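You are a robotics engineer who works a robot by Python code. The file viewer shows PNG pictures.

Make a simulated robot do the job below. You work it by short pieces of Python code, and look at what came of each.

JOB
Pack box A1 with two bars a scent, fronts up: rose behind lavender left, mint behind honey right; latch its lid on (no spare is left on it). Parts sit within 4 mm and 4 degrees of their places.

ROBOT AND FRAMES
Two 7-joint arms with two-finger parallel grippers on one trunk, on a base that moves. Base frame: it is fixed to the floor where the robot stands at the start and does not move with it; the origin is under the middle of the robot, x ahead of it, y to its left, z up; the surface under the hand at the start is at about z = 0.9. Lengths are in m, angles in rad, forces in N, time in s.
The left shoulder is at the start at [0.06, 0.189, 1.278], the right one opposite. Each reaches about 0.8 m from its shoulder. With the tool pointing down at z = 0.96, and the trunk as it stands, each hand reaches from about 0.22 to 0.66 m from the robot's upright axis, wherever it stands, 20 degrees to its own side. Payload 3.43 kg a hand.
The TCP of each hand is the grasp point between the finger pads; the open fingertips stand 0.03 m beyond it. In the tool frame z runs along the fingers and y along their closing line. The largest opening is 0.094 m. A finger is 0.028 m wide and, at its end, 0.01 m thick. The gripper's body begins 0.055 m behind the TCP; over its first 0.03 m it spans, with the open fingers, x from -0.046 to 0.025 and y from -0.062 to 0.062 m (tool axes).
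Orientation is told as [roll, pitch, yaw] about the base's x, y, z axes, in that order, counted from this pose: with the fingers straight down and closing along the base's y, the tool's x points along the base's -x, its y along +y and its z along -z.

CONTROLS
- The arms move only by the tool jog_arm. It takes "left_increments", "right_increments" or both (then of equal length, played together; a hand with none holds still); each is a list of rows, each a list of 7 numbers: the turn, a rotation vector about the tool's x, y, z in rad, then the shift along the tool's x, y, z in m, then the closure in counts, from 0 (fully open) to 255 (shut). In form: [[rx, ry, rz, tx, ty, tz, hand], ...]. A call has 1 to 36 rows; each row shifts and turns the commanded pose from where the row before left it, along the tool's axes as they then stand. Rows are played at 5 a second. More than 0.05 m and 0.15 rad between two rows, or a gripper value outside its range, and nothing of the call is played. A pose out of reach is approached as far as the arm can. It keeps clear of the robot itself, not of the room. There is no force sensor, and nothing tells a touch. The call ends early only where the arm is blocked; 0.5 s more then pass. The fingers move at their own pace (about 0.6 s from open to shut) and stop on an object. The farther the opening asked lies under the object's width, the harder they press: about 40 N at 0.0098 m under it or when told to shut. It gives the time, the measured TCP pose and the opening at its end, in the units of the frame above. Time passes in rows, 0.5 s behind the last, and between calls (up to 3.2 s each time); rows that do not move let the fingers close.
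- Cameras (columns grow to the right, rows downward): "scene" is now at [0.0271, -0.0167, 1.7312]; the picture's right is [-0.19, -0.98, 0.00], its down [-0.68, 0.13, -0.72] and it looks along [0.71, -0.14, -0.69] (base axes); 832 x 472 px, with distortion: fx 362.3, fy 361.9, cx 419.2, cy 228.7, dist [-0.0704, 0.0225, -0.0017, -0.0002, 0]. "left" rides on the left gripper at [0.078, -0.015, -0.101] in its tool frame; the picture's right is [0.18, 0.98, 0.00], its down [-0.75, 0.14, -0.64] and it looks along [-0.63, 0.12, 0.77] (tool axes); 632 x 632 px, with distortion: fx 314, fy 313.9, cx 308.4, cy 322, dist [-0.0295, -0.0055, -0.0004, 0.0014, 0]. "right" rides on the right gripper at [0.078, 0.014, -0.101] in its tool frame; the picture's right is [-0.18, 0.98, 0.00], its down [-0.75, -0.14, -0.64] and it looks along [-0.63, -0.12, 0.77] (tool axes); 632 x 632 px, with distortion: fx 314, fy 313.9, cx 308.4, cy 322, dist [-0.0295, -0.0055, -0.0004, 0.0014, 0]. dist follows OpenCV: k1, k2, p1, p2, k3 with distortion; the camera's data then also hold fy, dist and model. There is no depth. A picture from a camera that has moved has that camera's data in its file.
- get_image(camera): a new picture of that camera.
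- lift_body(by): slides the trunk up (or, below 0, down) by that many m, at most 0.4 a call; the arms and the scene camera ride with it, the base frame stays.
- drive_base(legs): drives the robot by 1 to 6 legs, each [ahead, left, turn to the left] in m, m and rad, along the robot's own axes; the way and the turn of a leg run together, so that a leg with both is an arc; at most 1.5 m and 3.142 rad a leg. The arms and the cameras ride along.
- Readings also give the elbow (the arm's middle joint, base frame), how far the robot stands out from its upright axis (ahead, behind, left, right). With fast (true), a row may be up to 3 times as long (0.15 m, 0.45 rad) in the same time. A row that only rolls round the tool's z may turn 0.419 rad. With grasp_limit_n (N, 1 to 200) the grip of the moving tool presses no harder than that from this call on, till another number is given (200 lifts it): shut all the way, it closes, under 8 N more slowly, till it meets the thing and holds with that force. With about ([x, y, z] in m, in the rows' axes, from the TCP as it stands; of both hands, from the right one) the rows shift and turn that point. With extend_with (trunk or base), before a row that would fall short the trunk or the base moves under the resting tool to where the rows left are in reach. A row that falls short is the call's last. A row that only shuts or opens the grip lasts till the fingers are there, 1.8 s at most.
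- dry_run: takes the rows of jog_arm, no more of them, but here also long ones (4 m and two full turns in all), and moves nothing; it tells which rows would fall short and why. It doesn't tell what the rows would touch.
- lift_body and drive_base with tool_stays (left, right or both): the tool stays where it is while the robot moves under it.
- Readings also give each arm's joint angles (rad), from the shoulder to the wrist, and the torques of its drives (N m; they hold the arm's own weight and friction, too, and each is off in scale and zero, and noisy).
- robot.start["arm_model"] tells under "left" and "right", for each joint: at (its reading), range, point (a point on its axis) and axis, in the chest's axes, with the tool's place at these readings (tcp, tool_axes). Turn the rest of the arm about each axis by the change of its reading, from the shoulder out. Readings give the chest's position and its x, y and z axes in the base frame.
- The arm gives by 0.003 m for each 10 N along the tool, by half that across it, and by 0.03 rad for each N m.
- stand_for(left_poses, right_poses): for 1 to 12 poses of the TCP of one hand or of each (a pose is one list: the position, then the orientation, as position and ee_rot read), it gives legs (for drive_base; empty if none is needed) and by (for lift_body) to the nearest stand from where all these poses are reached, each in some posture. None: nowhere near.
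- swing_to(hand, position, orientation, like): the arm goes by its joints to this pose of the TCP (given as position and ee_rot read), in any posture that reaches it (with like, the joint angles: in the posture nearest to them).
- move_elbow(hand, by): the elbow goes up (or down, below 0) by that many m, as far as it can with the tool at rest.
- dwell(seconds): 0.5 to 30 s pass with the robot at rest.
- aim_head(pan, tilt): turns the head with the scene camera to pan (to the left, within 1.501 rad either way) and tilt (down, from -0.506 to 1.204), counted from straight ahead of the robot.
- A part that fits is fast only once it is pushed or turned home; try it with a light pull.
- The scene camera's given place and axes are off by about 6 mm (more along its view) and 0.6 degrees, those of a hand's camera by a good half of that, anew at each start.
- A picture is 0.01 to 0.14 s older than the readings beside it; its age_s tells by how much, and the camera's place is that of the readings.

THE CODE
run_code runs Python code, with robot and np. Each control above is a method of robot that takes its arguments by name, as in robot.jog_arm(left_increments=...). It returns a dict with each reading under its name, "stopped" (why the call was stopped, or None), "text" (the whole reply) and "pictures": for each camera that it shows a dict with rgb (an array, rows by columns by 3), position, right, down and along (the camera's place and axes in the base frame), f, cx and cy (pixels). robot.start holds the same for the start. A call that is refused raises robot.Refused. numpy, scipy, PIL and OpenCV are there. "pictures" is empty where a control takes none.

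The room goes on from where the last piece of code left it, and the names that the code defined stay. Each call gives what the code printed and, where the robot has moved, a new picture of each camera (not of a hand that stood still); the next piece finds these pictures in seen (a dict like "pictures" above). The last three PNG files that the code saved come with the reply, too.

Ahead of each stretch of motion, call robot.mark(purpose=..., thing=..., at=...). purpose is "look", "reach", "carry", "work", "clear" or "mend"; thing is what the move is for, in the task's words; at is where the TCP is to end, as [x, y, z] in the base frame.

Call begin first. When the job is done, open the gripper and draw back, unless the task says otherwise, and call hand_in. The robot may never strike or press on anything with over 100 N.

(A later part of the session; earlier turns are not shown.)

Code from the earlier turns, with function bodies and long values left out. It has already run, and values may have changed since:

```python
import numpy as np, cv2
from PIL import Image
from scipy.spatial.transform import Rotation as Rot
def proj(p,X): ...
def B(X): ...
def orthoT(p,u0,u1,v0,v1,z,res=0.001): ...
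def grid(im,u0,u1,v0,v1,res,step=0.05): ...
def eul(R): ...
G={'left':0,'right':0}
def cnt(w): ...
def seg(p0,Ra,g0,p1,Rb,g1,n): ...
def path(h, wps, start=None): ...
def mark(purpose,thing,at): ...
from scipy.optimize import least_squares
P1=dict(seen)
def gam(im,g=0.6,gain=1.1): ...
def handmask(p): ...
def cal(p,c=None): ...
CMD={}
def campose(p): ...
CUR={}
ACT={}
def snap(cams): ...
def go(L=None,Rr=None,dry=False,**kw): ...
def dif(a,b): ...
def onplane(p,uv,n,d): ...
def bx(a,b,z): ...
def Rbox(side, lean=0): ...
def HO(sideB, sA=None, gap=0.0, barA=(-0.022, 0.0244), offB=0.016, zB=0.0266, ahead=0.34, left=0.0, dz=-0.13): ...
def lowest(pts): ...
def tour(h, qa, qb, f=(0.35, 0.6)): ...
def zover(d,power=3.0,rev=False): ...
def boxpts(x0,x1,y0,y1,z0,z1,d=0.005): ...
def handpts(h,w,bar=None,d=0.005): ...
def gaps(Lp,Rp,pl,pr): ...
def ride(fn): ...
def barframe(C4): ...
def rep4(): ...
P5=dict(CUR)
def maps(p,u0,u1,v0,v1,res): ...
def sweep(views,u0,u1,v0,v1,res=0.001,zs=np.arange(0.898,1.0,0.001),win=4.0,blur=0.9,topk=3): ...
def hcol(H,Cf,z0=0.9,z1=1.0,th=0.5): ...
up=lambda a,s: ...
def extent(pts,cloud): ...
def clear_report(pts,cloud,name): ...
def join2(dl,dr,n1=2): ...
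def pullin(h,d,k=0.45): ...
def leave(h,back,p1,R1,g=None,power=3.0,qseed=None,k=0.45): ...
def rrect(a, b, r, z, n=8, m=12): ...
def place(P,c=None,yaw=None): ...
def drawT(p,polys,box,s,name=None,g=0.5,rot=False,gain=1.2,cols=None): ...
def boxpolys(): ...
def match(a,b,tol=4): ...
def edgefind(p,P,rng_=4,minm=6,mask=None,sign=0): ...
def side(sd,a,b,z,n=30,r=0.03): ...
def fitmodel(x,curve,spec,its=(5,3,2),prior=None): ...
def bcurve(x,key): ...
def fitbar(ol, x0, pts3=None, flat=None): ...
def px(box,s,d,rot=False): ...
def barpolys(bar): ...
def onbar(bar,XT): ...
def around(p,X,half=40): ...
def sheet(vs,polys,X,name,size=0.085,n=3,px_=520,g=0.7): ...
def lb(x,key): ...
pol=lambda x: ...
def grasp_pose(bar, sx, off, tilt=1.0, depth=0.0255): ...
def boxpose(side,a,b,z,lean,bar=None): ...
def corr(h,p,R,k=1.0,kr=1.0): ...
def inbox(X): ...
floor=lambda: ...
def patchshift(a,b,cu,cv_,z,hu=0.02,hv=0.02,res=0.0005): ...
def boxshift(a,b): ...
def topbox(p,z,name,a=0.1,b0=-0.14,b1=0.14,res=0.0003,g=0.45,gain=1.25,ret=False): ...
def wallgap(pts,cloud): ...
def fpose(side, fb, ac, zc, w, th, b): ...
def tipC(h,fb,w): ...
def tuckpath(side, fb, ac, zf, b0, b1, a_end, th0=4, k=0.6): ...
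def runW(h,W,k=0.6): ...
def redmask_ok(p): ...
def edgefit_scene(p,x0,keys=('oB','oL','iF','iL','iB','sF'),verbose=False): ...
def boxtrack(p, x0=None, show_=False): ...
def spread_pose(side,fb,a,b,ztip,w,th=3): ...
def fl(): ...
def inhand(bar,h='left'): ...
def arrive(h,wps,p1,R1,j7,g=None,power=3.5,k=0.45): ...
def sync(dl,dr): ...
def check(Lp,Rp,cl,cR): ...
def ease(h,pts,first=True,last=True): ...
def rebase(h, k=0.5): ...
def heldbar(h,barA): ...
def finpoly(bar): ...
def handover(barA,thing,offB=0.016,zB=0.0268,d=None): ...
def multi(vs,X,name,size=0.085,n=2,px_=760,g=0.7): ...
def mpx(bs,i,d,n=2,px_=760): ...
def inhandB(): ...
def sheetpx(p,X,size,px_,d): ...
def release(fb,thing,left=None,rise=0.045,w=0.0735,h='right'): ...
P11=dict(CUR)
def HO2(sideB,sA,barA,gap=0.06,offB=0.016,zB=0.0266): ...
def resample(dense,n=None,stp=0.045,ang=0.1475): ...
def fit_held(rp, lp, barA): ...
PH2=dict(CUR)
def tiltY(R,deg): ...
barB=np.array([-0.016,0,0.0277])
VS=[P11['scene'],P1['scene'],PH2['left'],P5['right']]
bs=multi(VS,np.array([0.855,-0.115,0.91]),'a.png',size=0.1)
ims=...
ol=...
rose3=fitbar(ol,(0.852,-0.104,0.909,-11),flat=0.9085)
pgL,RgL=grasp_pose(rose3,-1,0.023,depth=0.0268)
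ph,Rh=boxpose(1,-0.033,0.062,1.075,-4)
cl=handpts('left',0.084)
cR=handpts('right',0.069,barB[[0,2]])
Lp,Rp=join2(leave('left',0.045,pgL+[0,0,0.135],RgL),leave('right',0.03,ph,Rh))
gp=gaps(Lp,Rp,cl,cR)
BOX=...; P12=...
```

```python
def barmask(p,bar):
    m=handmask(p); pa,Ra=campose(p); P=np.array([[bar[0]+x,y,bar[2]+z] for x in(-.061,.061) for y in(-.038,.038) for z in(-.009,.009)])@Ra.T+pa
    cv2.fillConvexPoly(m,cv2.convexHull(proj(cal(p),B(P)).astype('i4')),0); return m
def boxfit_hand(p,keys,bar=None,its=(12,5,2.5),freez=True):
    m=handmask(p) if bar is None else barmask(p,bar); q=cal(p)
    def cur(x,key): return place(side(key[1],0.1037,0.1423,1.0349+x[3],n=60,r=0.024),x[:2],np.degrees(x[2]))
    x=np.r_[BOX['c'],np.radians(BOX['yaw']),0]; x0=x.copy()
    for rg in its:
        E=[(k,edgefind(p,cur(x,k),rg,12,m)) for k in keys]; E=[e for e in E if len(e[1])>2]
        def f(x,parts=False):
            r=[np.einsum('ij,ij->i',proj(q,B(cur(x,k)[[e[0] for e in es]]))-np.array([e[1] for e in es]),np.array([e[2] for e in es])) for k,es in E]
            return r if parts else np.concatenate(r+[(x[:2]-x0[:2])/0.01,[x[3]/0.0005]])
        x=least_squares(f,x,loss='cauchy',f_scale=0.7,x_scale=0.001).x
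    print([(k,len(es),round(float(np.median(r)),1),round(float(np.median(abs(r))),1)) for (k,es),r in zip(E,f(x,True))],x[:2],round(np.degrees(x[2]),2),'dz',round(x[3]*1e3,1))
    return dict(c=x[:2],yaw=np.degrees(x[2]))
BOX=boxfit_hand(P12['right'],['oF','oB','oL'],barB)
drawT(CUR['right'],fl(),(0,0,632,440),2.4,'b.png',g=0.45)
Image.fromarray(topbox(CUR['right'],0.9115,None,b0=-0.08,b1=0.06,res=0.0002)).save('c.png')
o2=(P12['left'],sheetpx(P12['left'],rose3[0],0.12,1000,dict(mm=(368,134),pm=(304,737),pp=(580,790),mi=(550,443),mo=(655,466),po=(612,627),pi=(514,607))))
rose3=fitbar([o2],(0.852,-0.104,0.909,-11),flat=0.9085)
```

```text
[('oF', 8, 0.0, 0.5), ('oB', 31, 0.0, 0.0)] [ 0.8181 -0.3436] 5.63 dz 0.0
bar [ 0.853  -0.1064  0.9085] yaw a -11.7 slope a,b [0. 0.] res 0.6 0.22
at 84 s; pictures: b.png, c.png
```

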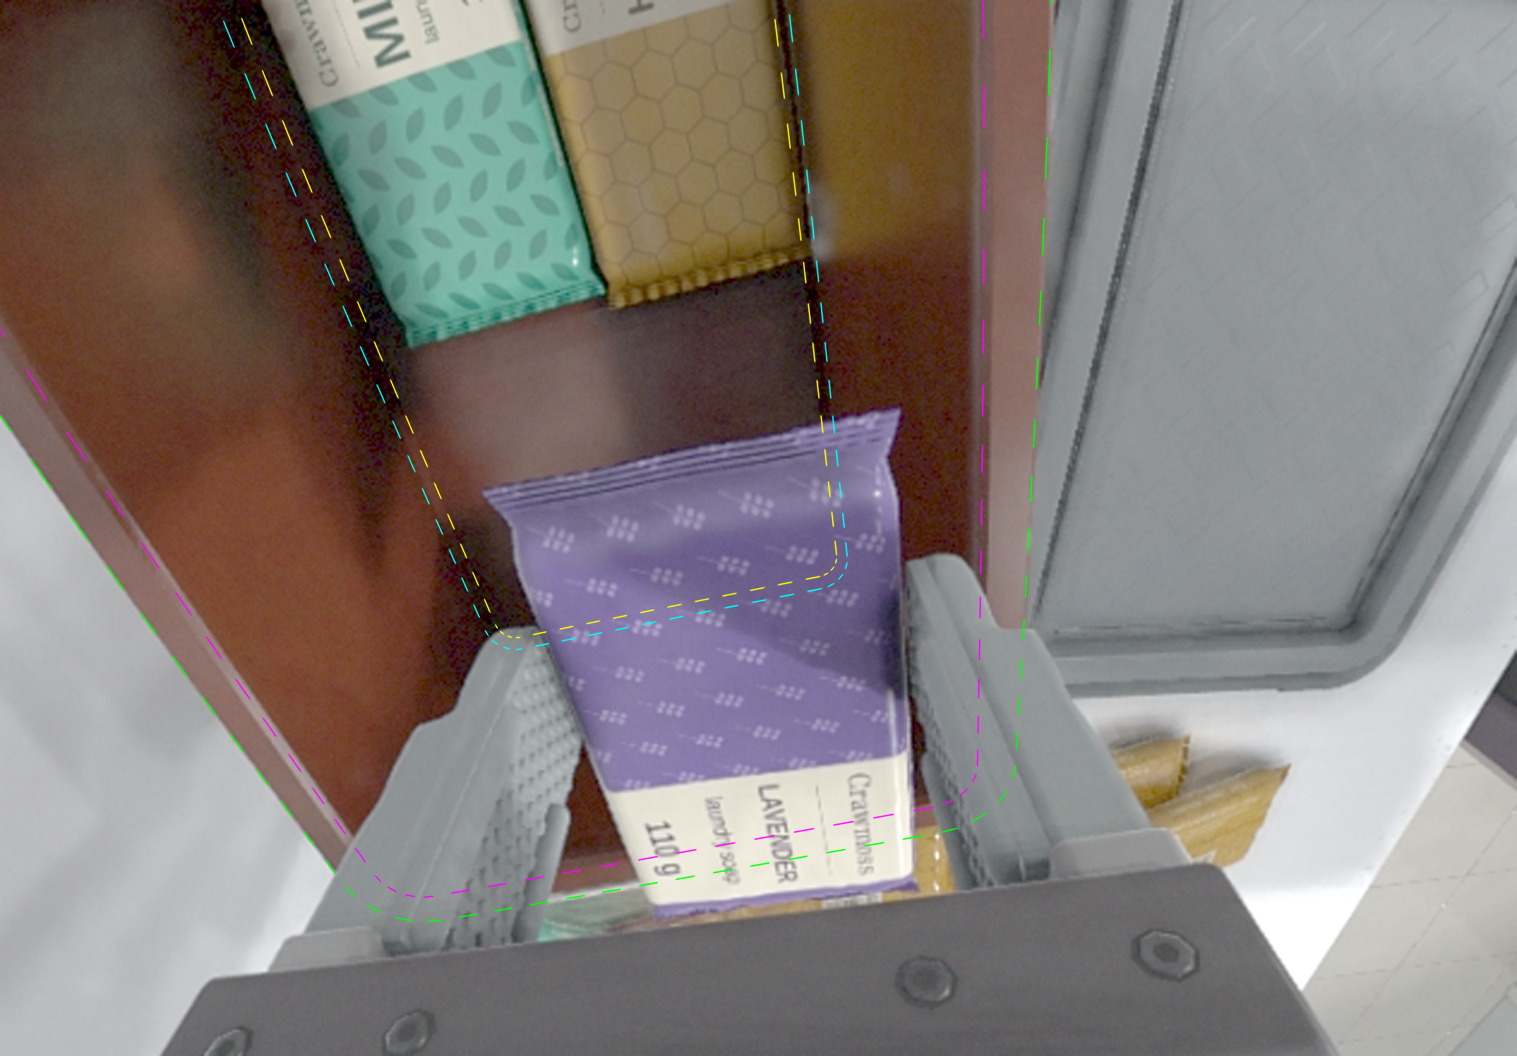

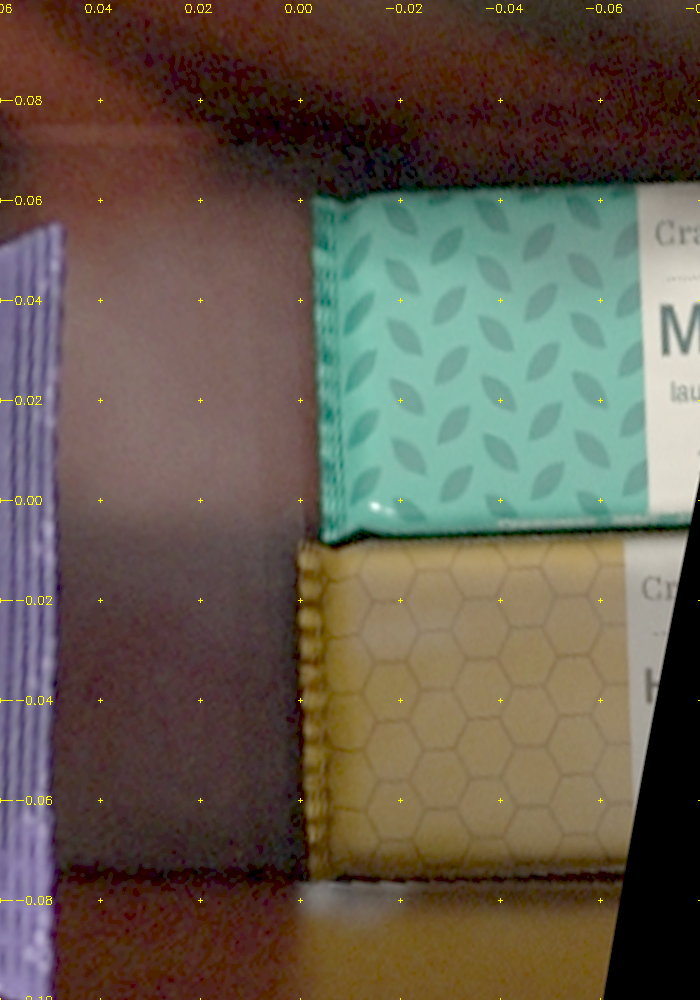

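```python
BOX['c']=BOX['c']+np.array([0.0001,-0.0015])
pgL,RgL=grasp_pose(rose3,-1,0.023,depth=0.0268)
p1,R1=boxpose(1,-0.032,0.0625,0.945,-4)
Rp=path('right',[(*corr('right',p1,R1,0.5),None,0.027)]); print(wallgap(Rp,cR))
Lp=path('left',[(*corr('left',pgL-RgL[:,2]*0.028,RgL,0.5),cnt(0.082),len(Rp))])
print(gaps(Lp,Rp,cl,cR)); l=inbox(cl@RgL.T+pgL); print('left hand to box b',l[(l[:,2]>0.99)&(l[:,2]<1.045),1].min())
if go(Lp,Rp,dry=True):
    mark('carry','lavender bar',p1); go(Lp,Rp)
    print('bar in box',inbox(ACT['right'][0]+ACT['right'][1]@barB),'left vs grasp',RgL.T@(ACT['left'][0]-pgL))
    sheet([CUR['left']],barpolys(rose3),rose3[0],'a.png',n=1,px_=800)
    drawT(CUR['right'],fl(),(0,0,632,440),2,'b.png',g=0.45)
    topbox(CUR['right'],0.9115,'c.png',b0=-0.04,b1=0.14,res=0.0002)
```

```text
[9000.     8.8    6.2    3.6    1. ]
[0.073 0.074 0.074 0.074 0.075]
left hand to box b 0.16809959537691144
5 every row is in reach
left at [ 0.8801 -0.11    0.9634] ypr [-12.1   0.2  -0.3] act-cmd [ 4.3  0.2 -0.2] [-0.16  0.03 -0.06] read-act [-1.3 -1.   0.4] w 0.0816 q [-0.374, 1.197, 0.272, 1.066, 0.009, 0.606, 0.157]
right at [ 0.7844 -0.3037  0.9728] ypr [95.7  0.1  3.8] act-cmd [ 0.5 -1.6 -0.6] [-0.24 -0.19  0.22] read-act [-1.1  0.6 -0.3] w 0.0686 q [-0.017, 0.867, 0.494, 1.574, -0.03, 0.271, -1.625]
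bar in box [[-0.0315  0.0605  0.9452]] left vs grasp [-0.0043  0.002  -0.0281]
at 87 s; pictures: scene, right, left, a.png, b.png, c.png
```

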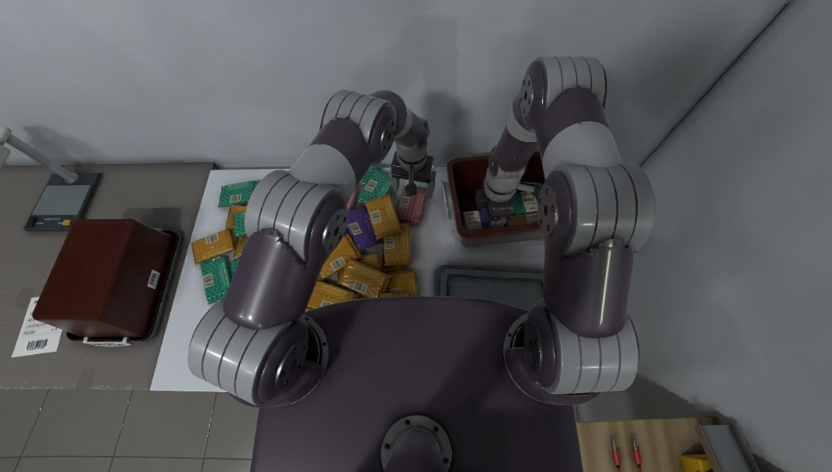

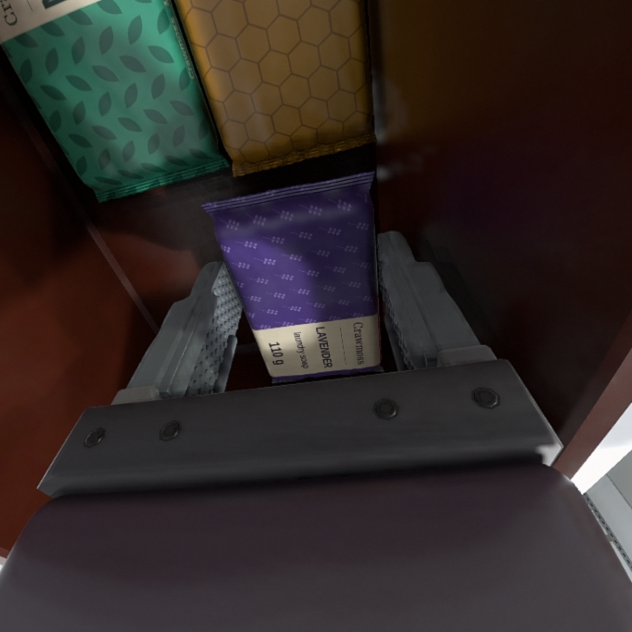

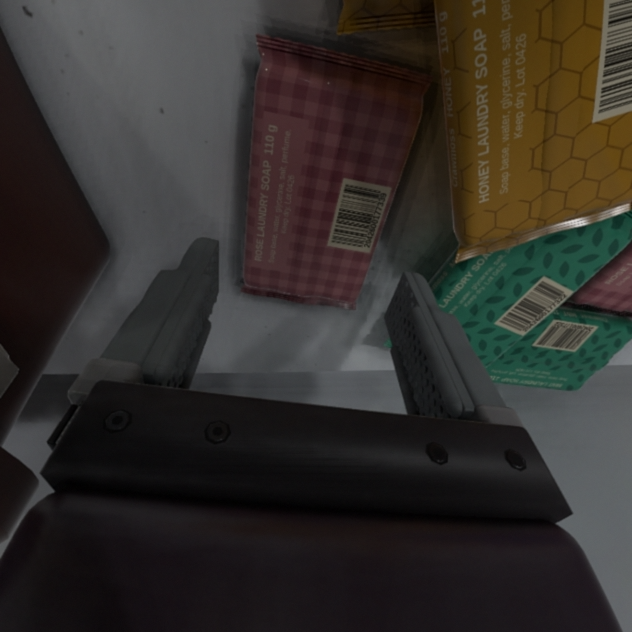

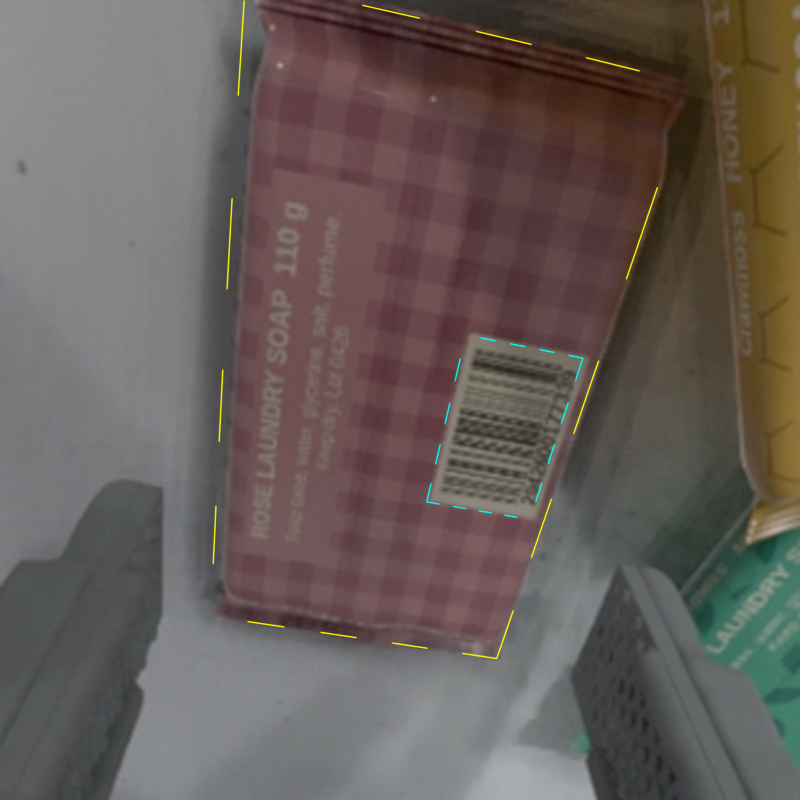

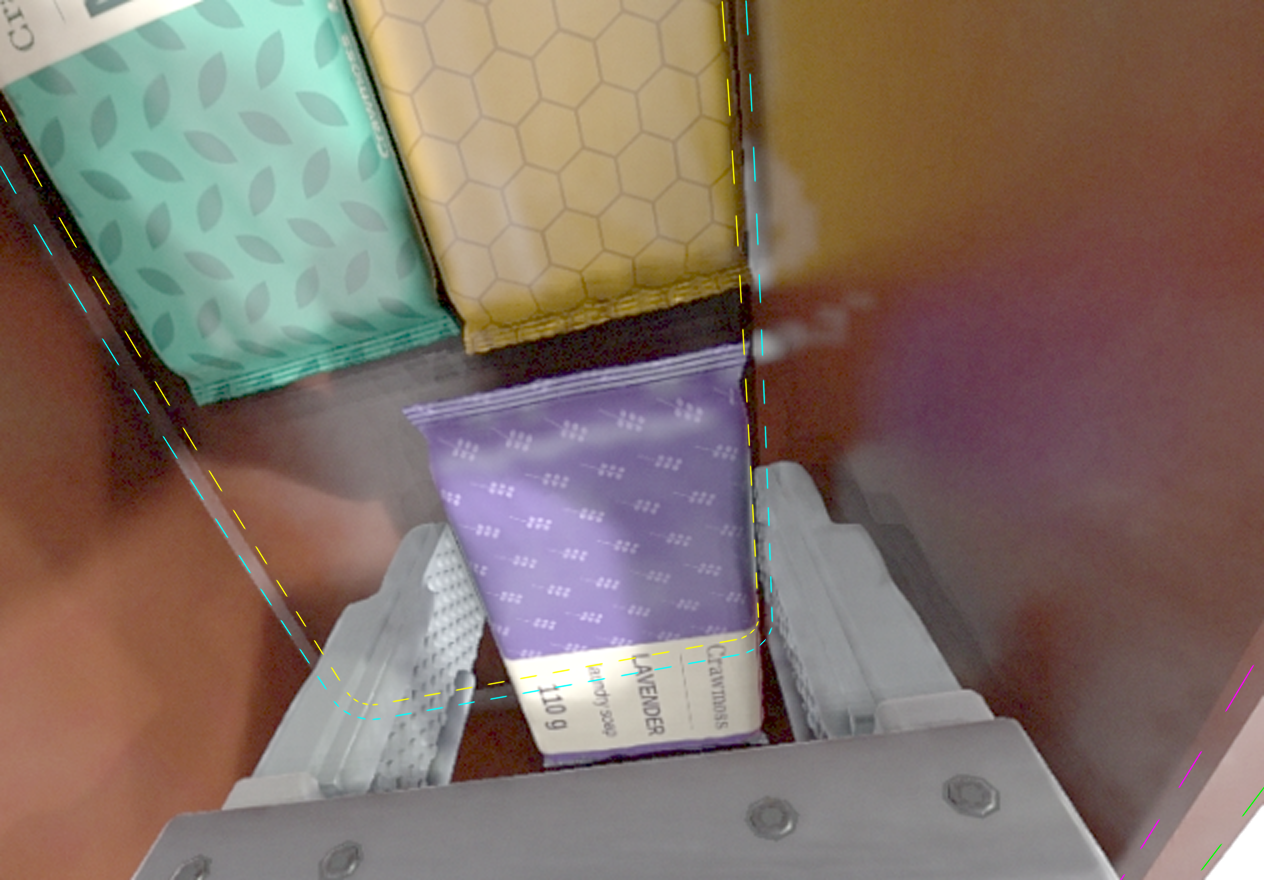

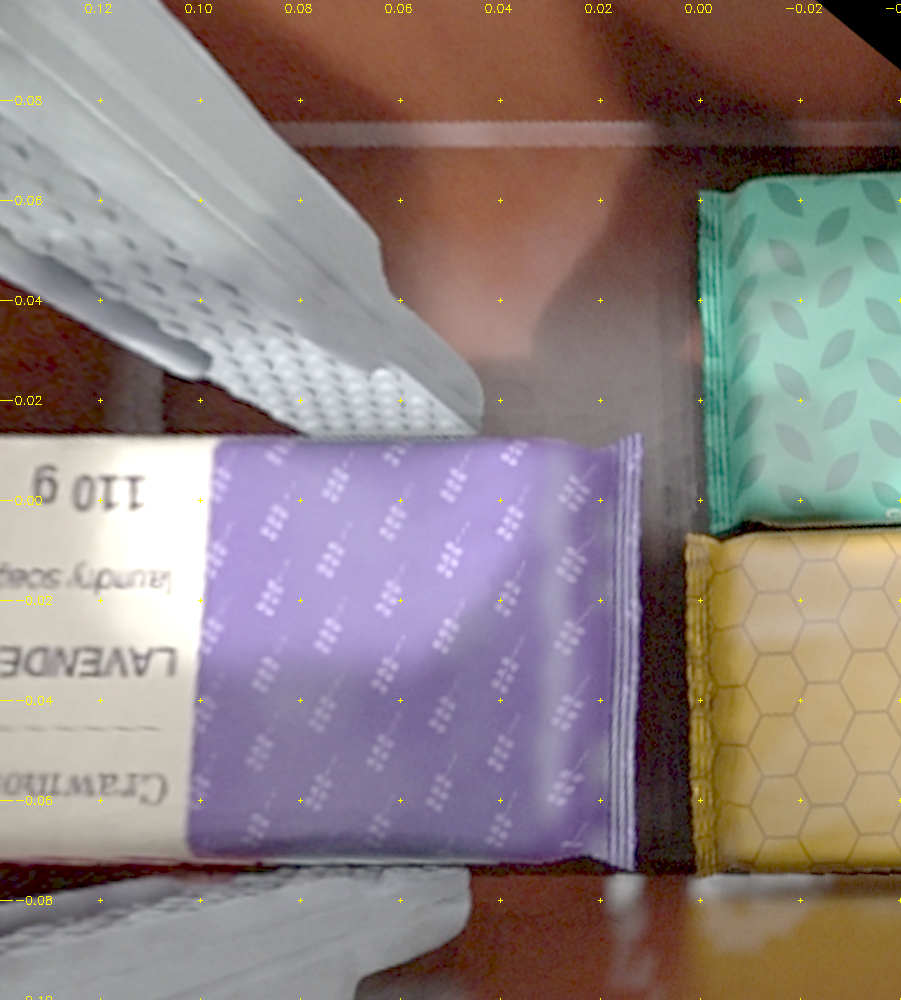

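```python
p1,R1=boxpose(1,-0.0305,0.0608,0.9132,-3.5); print(wallgap([(p1,R1,0)],cR))
pgL2=pgL+RgL[:,1]*0.0012
Rp=path('right',[(*corr('right',p1,R1,0.8),None,4)])
Lp=path('left',[(*corr('left',pgL2,RgL,0.7),None,4)])
mark('carry','lavender bar',p1); go(Lp,Rp)
print('bar in box',inbox(ACT['right'][0]+ACT['right'][1]@barB),tipC('right',-1,0.069),'left vs grasp',RgL.T@(ACT['left'][0]-pgL))
snap(['scene']); P13=dict(CUR)
sheet([CUR['left']],barpolys(rose3),rose3[0],'a.png',n=1,px_=800)
topbox(CUR['right'],0.9115,'c.png',b0=-0.04,b1=0.14,res=0.0002);
```

```text
[-1.2]
left at [ 0.8743 -0.1101  0.937 ] ypr [-11.6  -0.4   0.1] act-cmd [ 1.6 -0.   1.5] [-0.13 -0.37  0.04] read-act [ 0.8 -1.6 -0.6] w 0.0816 q [-0.38, 1.264, 0.281, 1.028, -0.005, 0.562, 0.182]
right at [ 0.7854 -0.3037  0.9419] ypr [95.7 -0.2  3.4] act-cmd [ 0.6 -1.6  0.6] [-0.   -0.24  0.24] read-act [-0.4 -0.9  1.6] w 0.0686 q [-0.016, 0.96, 0.499, 1.501, -0.007, 0.236, -1.649]
bar in box [[-0.0303  0.0605  0.9144]] [[ 0.004   0.0446  0.9099]
 [-0.0648  0.0445  0.9141]] left vs grasp [ 0.0014  0.0008 -0.0017]
at 88 s; pictures: scene, right, left, a.png, c.png
```

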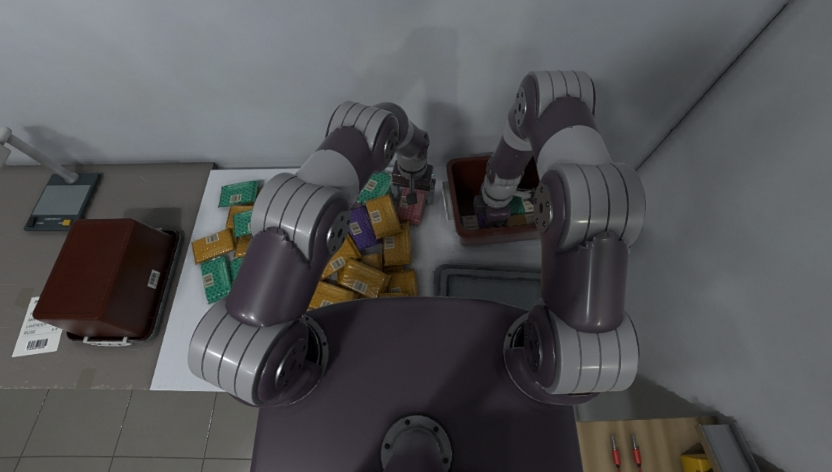

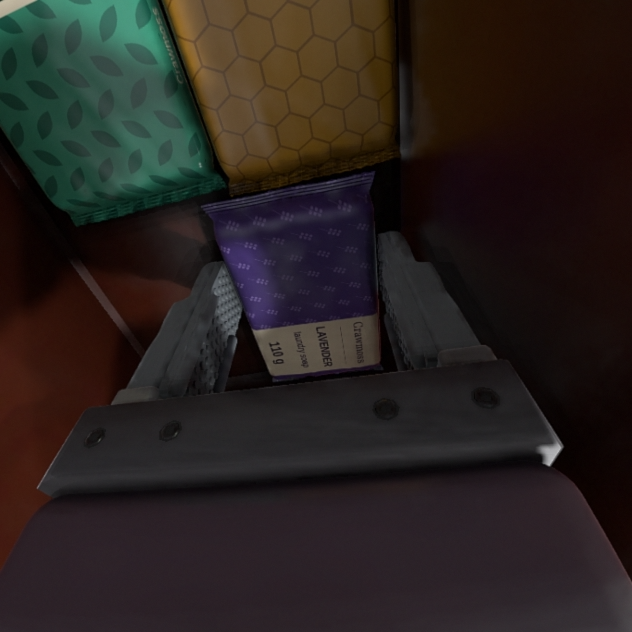

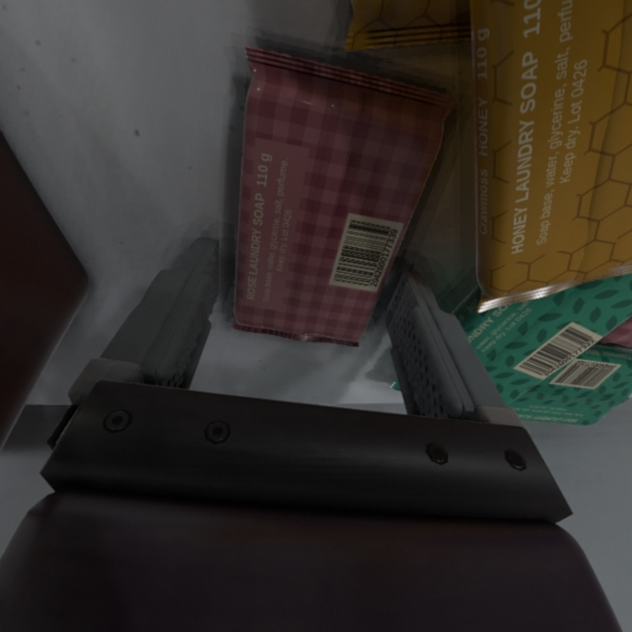

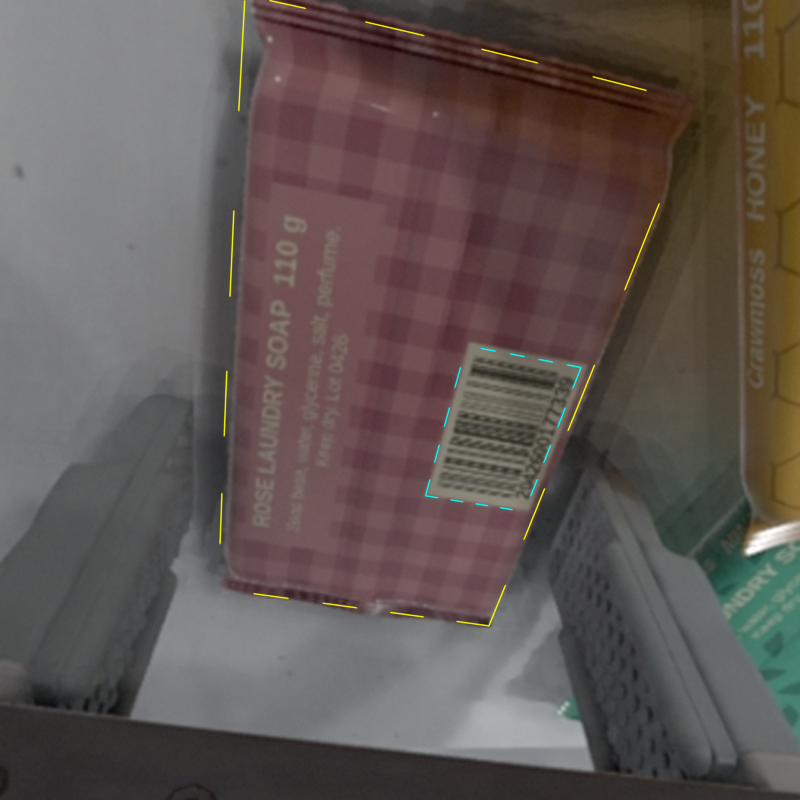

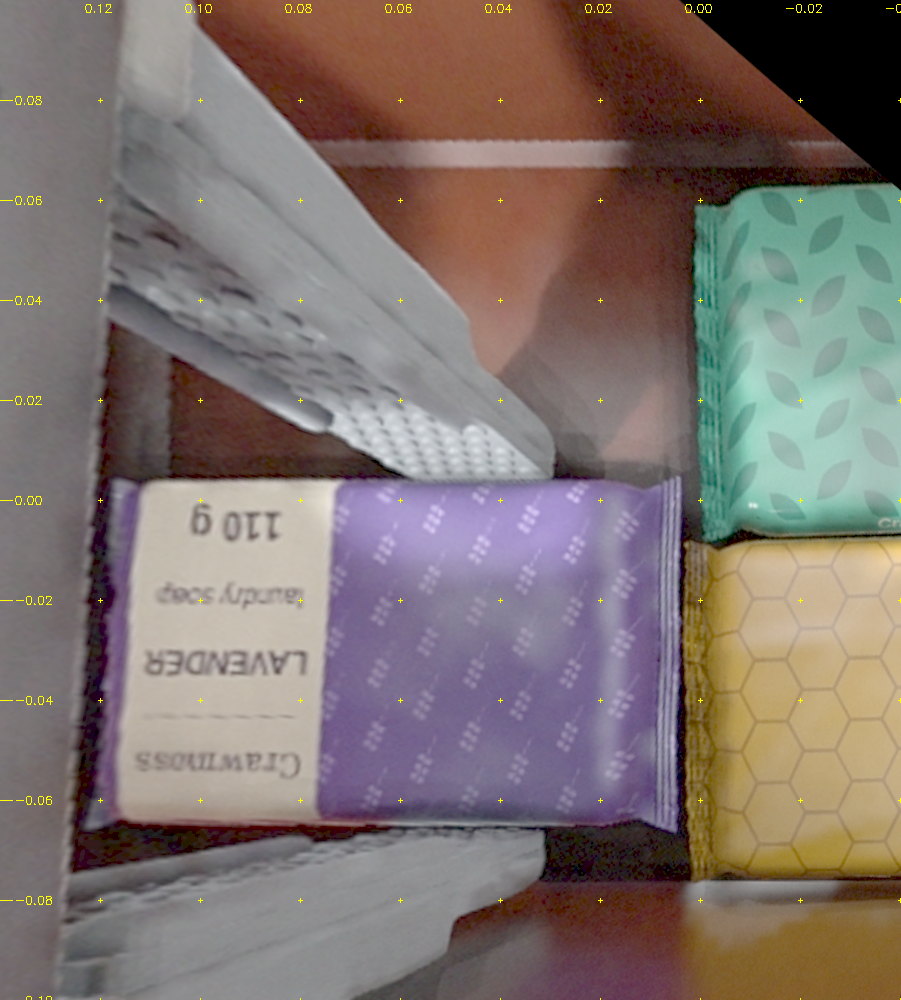

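```python
p,R=CMD['right']
W=[(spread_pose(1,1,-0.027,0.046,0.932,0.0735,-3),2),(spread_pose(1,1,0.01,0.053,0.946,0.058,0),1),(spread_pose(1,1,0.040,0.058,0.94,0.044),2)]
Rp=[(p,R,255.)]*2+[(p,R,cnt(0.0735))]*2
CM=CMD['right']; pts=[];pp,RR,gg=p,R,cnt(0.0735)
for (p1,R1,g1),n in W:
    p1,R1=corr('right',p1,R1,0.6,0.6); pts+=[(a,b,g1) for a,b,_ in seg(pp,RR,g1,p1,R1,g1,n)]; pp,RR=p1,R1
Rp+=pts
mark('clear','lavender bar',W[-1][0][0]); go(None,Rp,grasp_limit_n=5)
snap(['scene']); boxshift(P13['scene'],CUR['scene'])
mark('reach','rose bar',pgL); p,R=CMD['left']
go([(p-[0,0,0.0025],R,G['left'])]+[(p-[0,0,0.0025],R,255.)],grasp_limit_n=25)
drawT(CUR['right'],fl(),(0,0,632,440),2,'b.png',g=0.45)
topbox(CUR['right'],0.9115,'c.png',b0=-0.04,b1=0.14,res=0.0002);
```

```text
right at [ 0.8494 -0.2808  0.9692] ypr [95.6 -0.2 -2.6] act-cmd [-1.   1.9 -0.4] [0.15 0.27 0.13] read-act [-0.9 -0.4  0.6] w 0.058 q [-0.063, 0.969, 0.428, 1.4, 0.014, 0.297, -1.618]
BL (array([-2.5,  2. ]), 0.99)  FL (array([-2. ,  1.5]), 0.99)  F (array([-4.5, 12. ]), 0.92)  lid (array([-0.5,  0.5]), 0.99)  rose (array([-0., -0.]), 0.99)  
left at [ 0.874  -0.1114  0.9328] ypr [-11.6  -0.2   0.1] act-cmd [ 1.3 -1.3 -0.2] [-0.12 -0.17  0.12] read-act [ 0.3 -0.   0.4] w 0.0685 q [-0.382, 1.271, 0.281, 1.023, -0.005, 0.562, 0.185]
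at 92 s; pictures: scene, right, left, b.png, c.png
```

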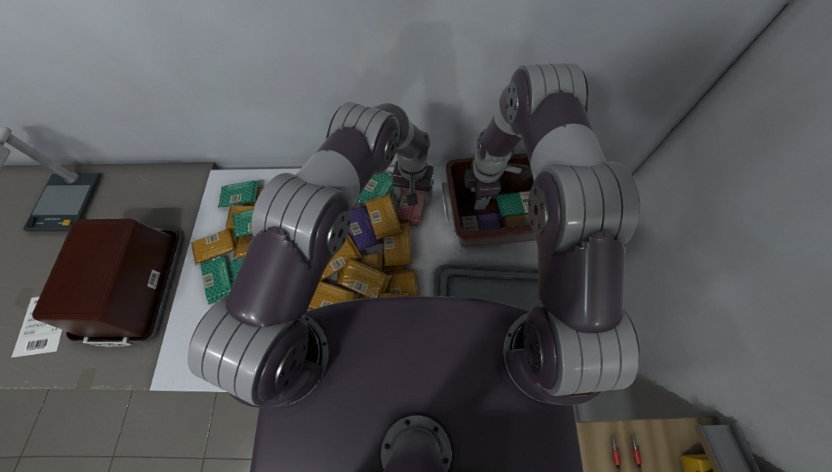

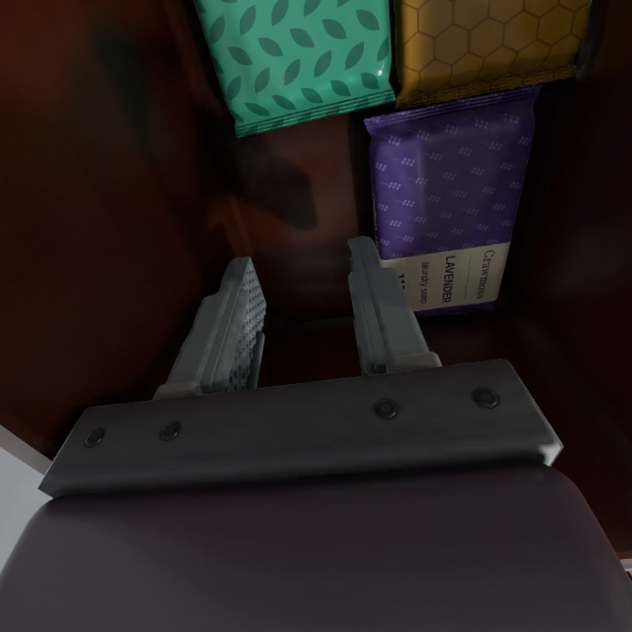

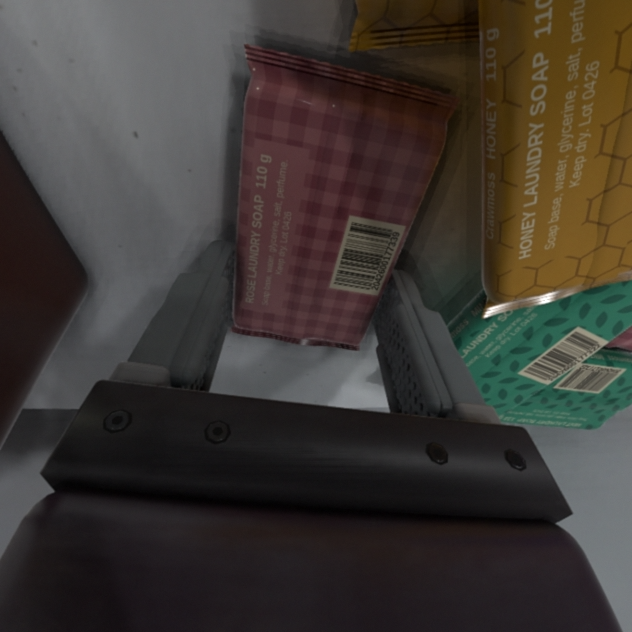

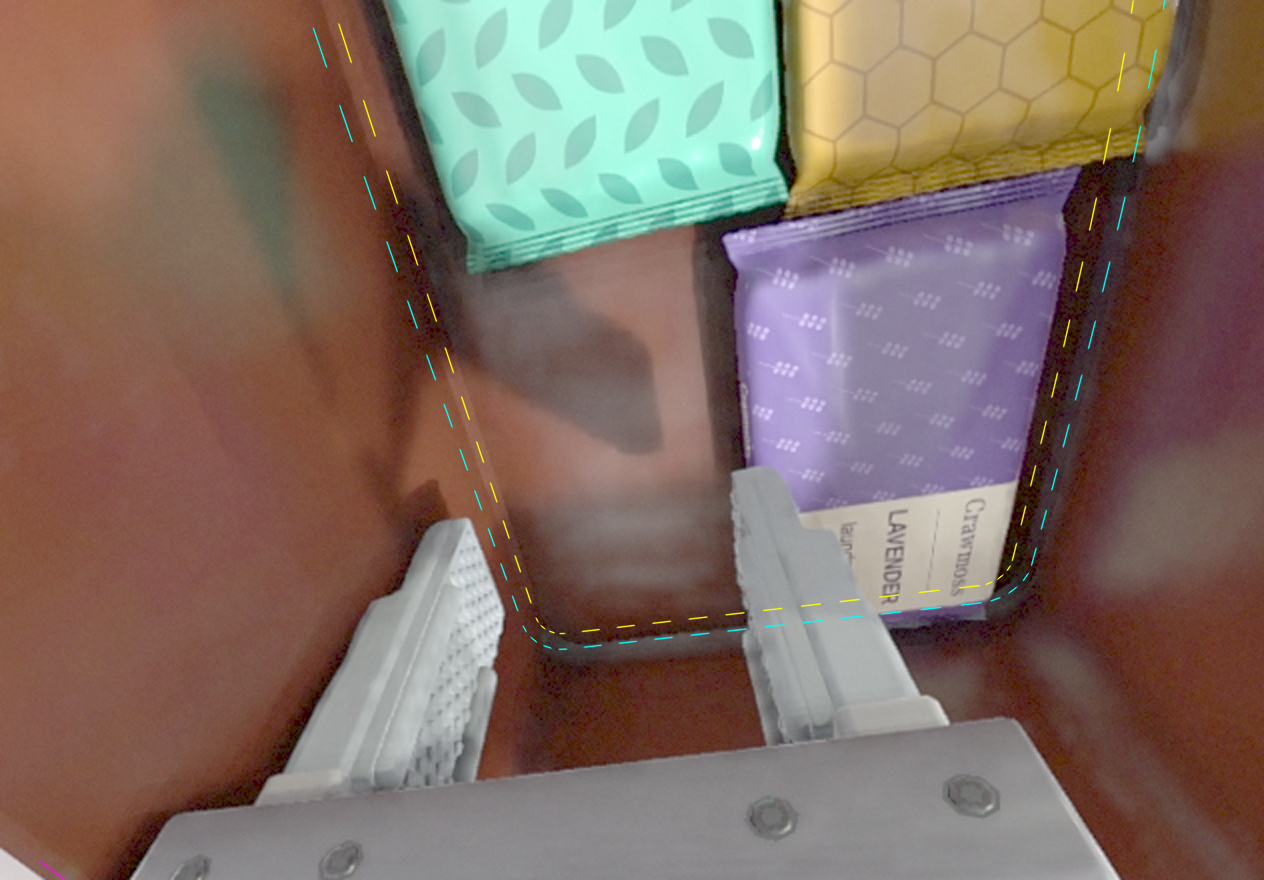

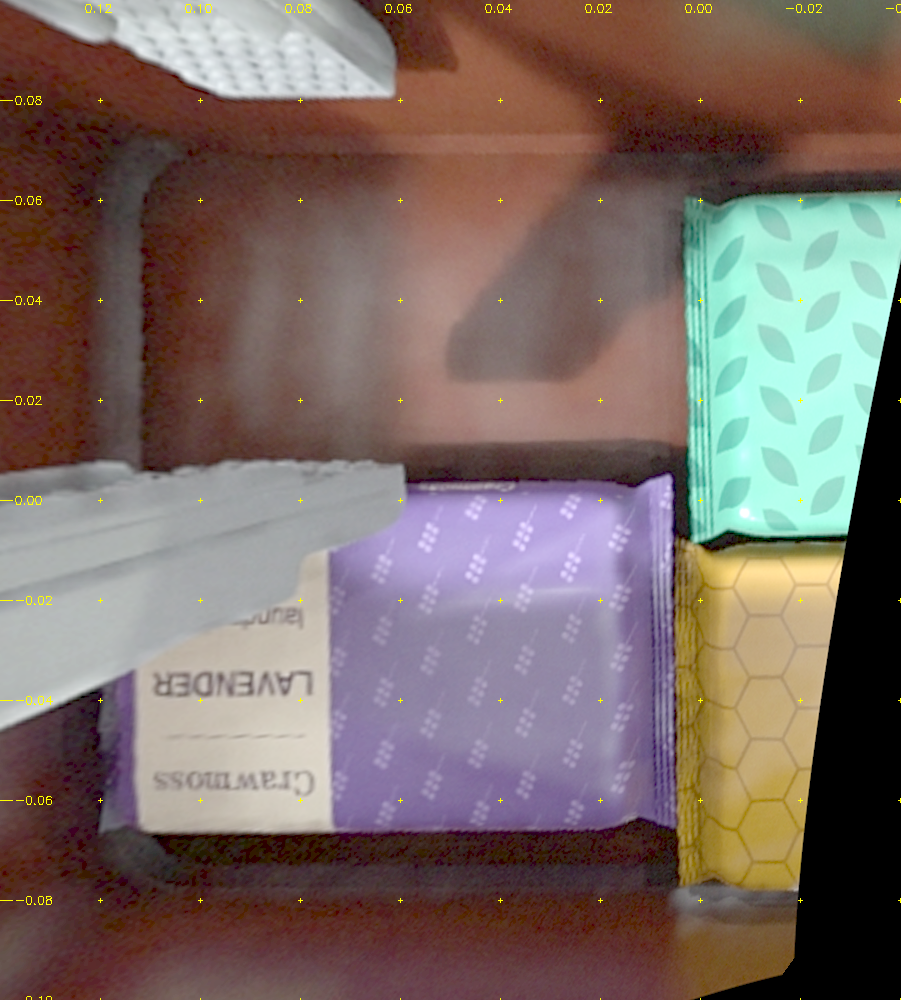

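```python
BOX['c']=BOX['c']+np.array([-0.002,0.0028]); P14=dict(CUR)
def spread(side,fb,zf,wall,w1=0.063,b=0.058,w0=0.044,out=0.05):
    c=lambda w:fb*(wall-0.0008-w/2-0.01); zt=zf+0.006
    return [(spread_pose(side,fb,c(w0)-fb*0.001,side*b,zt+0.018,w0),1),(spread_pose(side,fb,c(w0),side*b,zt,w0),2),
      (spread_pose(side,fb,c((w0+w1)/2),side*b,zt,w0),1),(spread_pose(side,fb,c(w1),side*b,zt,(w0+w1)/2),1),(spread_pose(side,fb,c(w1),side*b,zt,w1),1),(spread_pose(side,fb,c(w1),side*b,zt,w1),3),
      (spread_pose(side,fb,c(w1),side*b,zt,w1-0.006),1),(spread_pose(side,fb,c(w1),side*b,zt+0.01,w1-0.006),1),(spread_pose(side,fb,c(w1)-fb*0.002,side*(b-0.004),zt+out,w1-0.006),2)]
W=spread(1,1,0.903,0.0788)
print(wallgap([w[0] for w in W],lambda w:handpts('right',w)))
G['right']=cnt(0.044); Rp=runW('right',W,0.6)
print(gaps([ACT['left']+(0,)],Rp,cl,handpts('right',0.06)).min())
mark('work','lavender bar',W[1][0][0])
if go(None,Rp,dry=True):
    go(None,Rp,grasp_limit_n=9); snap(['scene']); boxshift(P14['scene'],CUR['scene'])
    drawT(CUR['right'],fl(),(0,0,632,440),2,'b.png',g=0.45)
    topbox(CUR['right'],0.9115,'c.png',b0=-0.06,b1=0.14,res=0.0002)
```

```text
[ 2.3 -0.7  4.   5.6  0.9  0.9  3.8  4.9 11.3]
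0.061
13 every row is in reach
right at [ 0.844  -0.2829  0.9892] ypr [95.7  0.2 -3.2] act-cmd [-0.2  3.6  0. ] [-0.08 -0.04  0.14] read-act [ 0.8  0.7 -0.8] w 0.0586 q [-0.061, 0.888, 0.445, 1.463, -0.007, 0.284, -1.602]
BL (array([1.5, 2. ]), 0.99)  FL (array([0.5, 4.5]), 0.96)  F (array([-7.5, -9. ]), 0.91)  lid (array([-0., -0.]), 1.0)  rose (array([-2.5, -1. ]), 0.96)
at 95 s; pictures: scene, right, b.png, c.png
```

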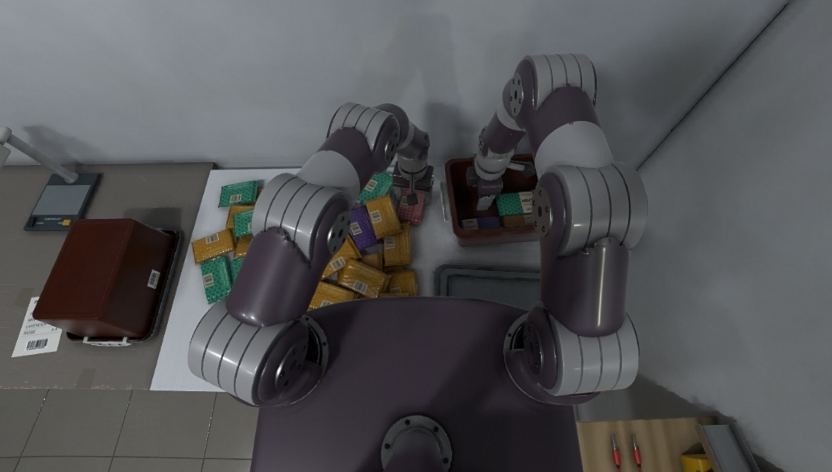

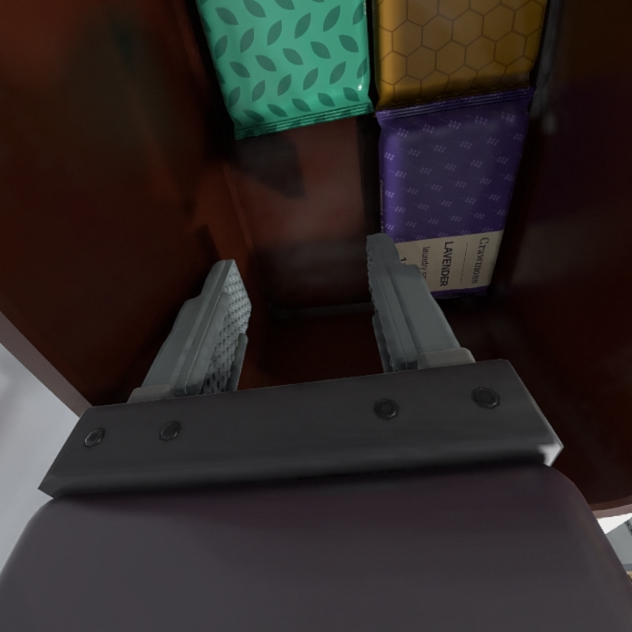

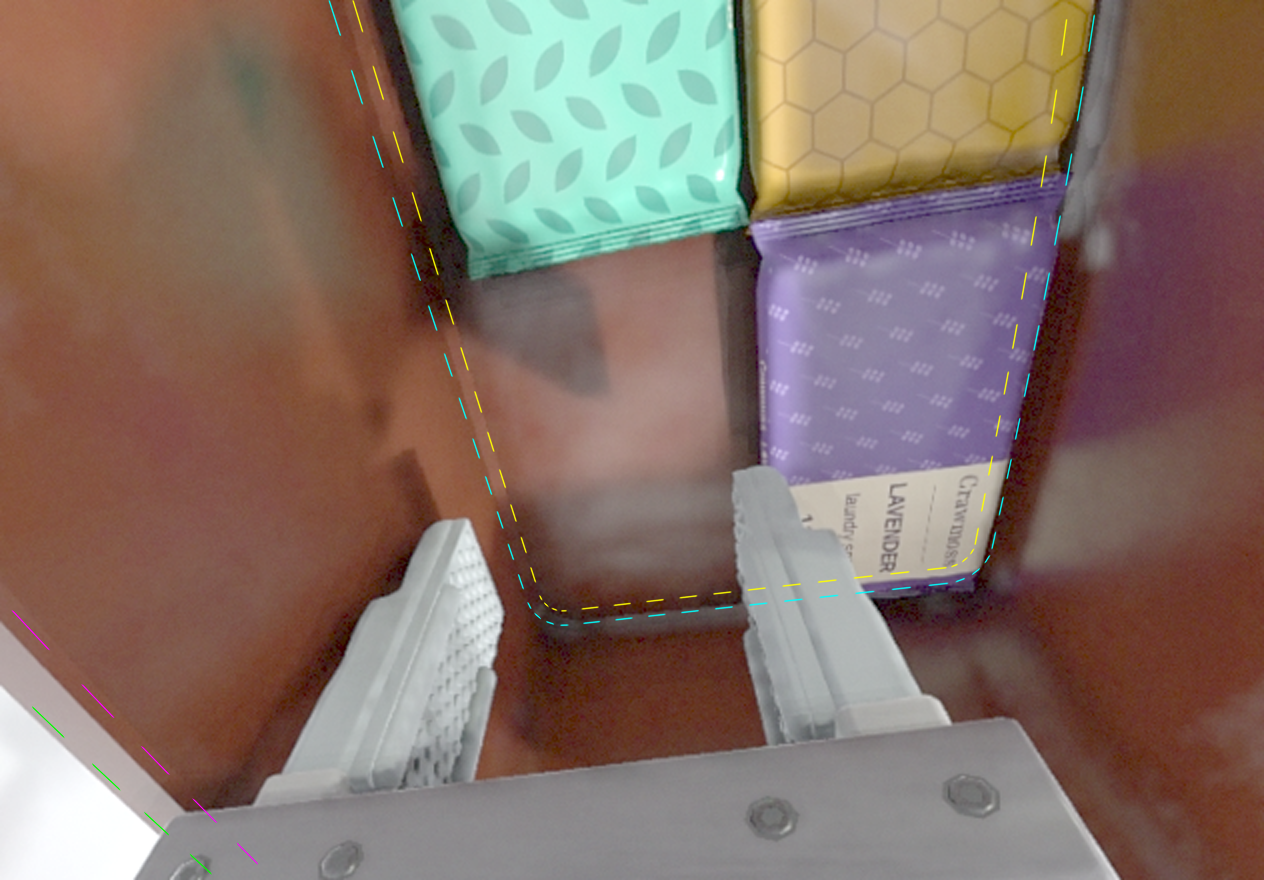

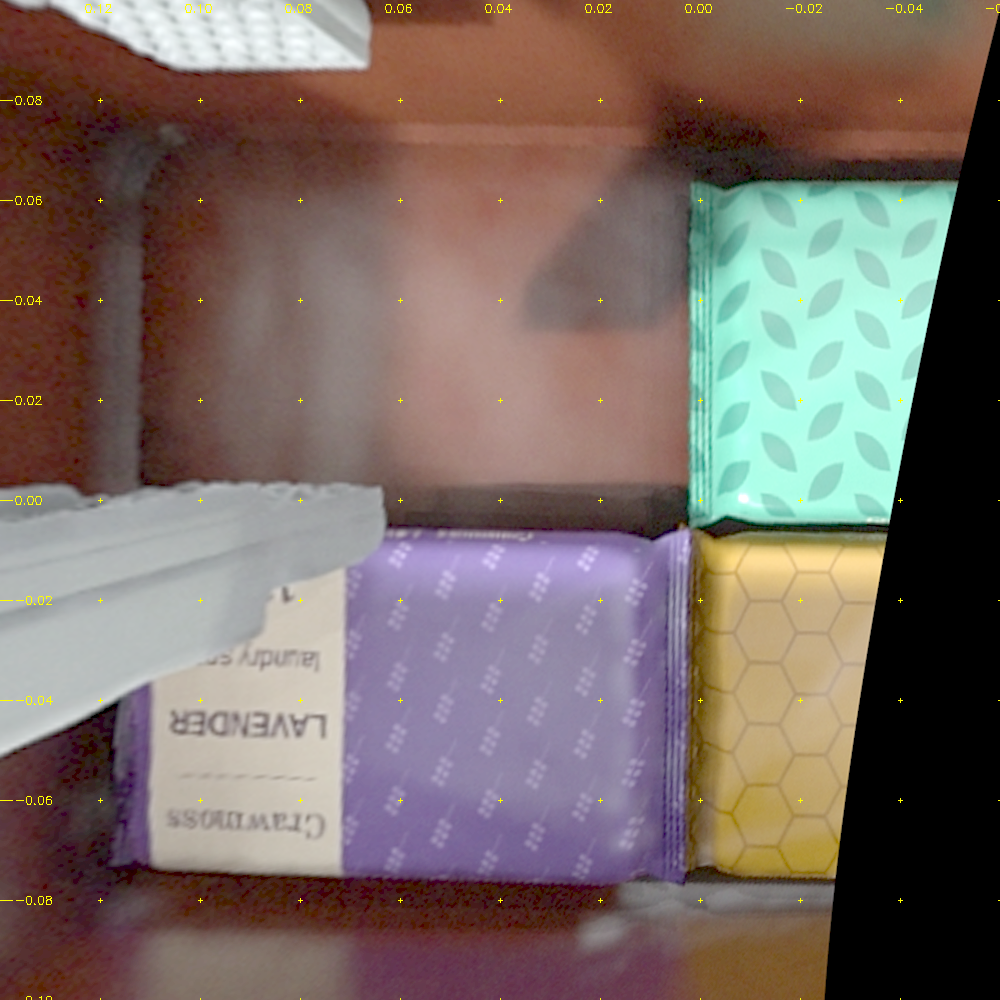

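```python
BOX=dict(c=BOX['c']+np.array([-0.0005,0.003]),yaw=4.9); P15=dict(CUR)
barA=inhand(rose3); print(barA[0],np.degrees(Rot.from_matrix(barA[1]).as_rotvec()))
for h in('left','right'): rebase(h,0.5)
(pA,RA),(pB,RB)=HO2(1,1,barA,gap=0.065)
pL=CMD['left'][0]; pR=CMD['right'][0]; G['right']=cnt(0.058)
dl=arrive('left',[(pL+[0.007,-0.003,0.008],None),(pL+[0.007,-0.002,0.05],None),(pL+[-0.005,0.015,0.135],None)],pA,RA,-1.5)
dr=arrive('right',[(pR+[-0.02,-0.015,0.11],None)],pB,RB,-1.5,g=cnt(0.086))
Lp,Rp=sync(dl,dr); cl=handpts('left',0.069,barA[0][[0,2]]); cR=handpts('right',0.08)
Lp=[(pL+[0.006,-0.0025,0.006],CMD['left'][1],255.)]+ease('left',Lp,False); Rp=ease('right',Rp)
ok=check(Lp,Rp,cl,cR); print(ok)
```

```text
[0.0217 0.     0.0242] [0.     0.1863 0.    ]
left qa [-0.3555  0.8776  0.297   1.3066 -0.0041  0.6577  0.1554] q1 [ 0.1547  0.6101  0.7291  1.9058 -1.7286 -1.5549 -1.6741] 0.0 0.0
right qa [-0.0208  0.5658  0.4106  1.691   0.0032  0.418  -1.6508] q1 [ 0.353   0.6878  0.6314  1.7668 -1.9229 -1.5895 -1.5197] 0.0 0.0
gaps [0.076 0.08  0.09  0.106 0.164 0.214 0.249 0.277 0.299 0.319 0.334 0.341 0.341 0.332 0.319 0.301 0.266 0.223 0.183 0.146 0.115 0.091 0.075 0.061
 0.053 0.05  0.053 0.054]
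L min z [0.906 0.941 0.984 1.026 1.054 1.073 1.086 1.096 1.102 1.106 1.111 1.115 1.12  1.124 1.128 1.132 1.135 1.138 1.14  1.141 1.142 1.143 1.144 1.145
 1.146 1.145 1.145 1.145] max u 0.933 v -0.165 0.174
R min z [0.969 0.994 1.031 1.067 1.082 1.094 1.1   1.105 1.11  1.116 1.121 1.125 1.128 1.131 1.133 1.135 1.136 1.138 1.139 1.14  1.14  1.14  1.14  1.14
 1.14  1.14  1.14  1.14 ] max u 0.898 v -0.491 -0.176
wall [   3.4   11.    22.4 9000.  9000.  9000.  9000.  9000.  9000.  9000.  9000.  9000.  9000.  9000.  9000.  9000.  9000.  9000.  9000.  9000.  9000.
 9000.  9000.  9000.  9000.  9000.  9000.  9000. ]
28 right hand would fall short: row 10, 11, 12, 13, 14, 15, 16, 17, 18, 19, 20, 21, 22, 23, 24, 25, 26, 28 (row 10: joint 2 at its end (1 is at the shoulder); short by 0.006 m and 0.07 rad; another posture of the arm reaches the last pose; with extend_with the robot looks for a place from which the rows are in reach)
False
at 95 s; pictures: scene
```

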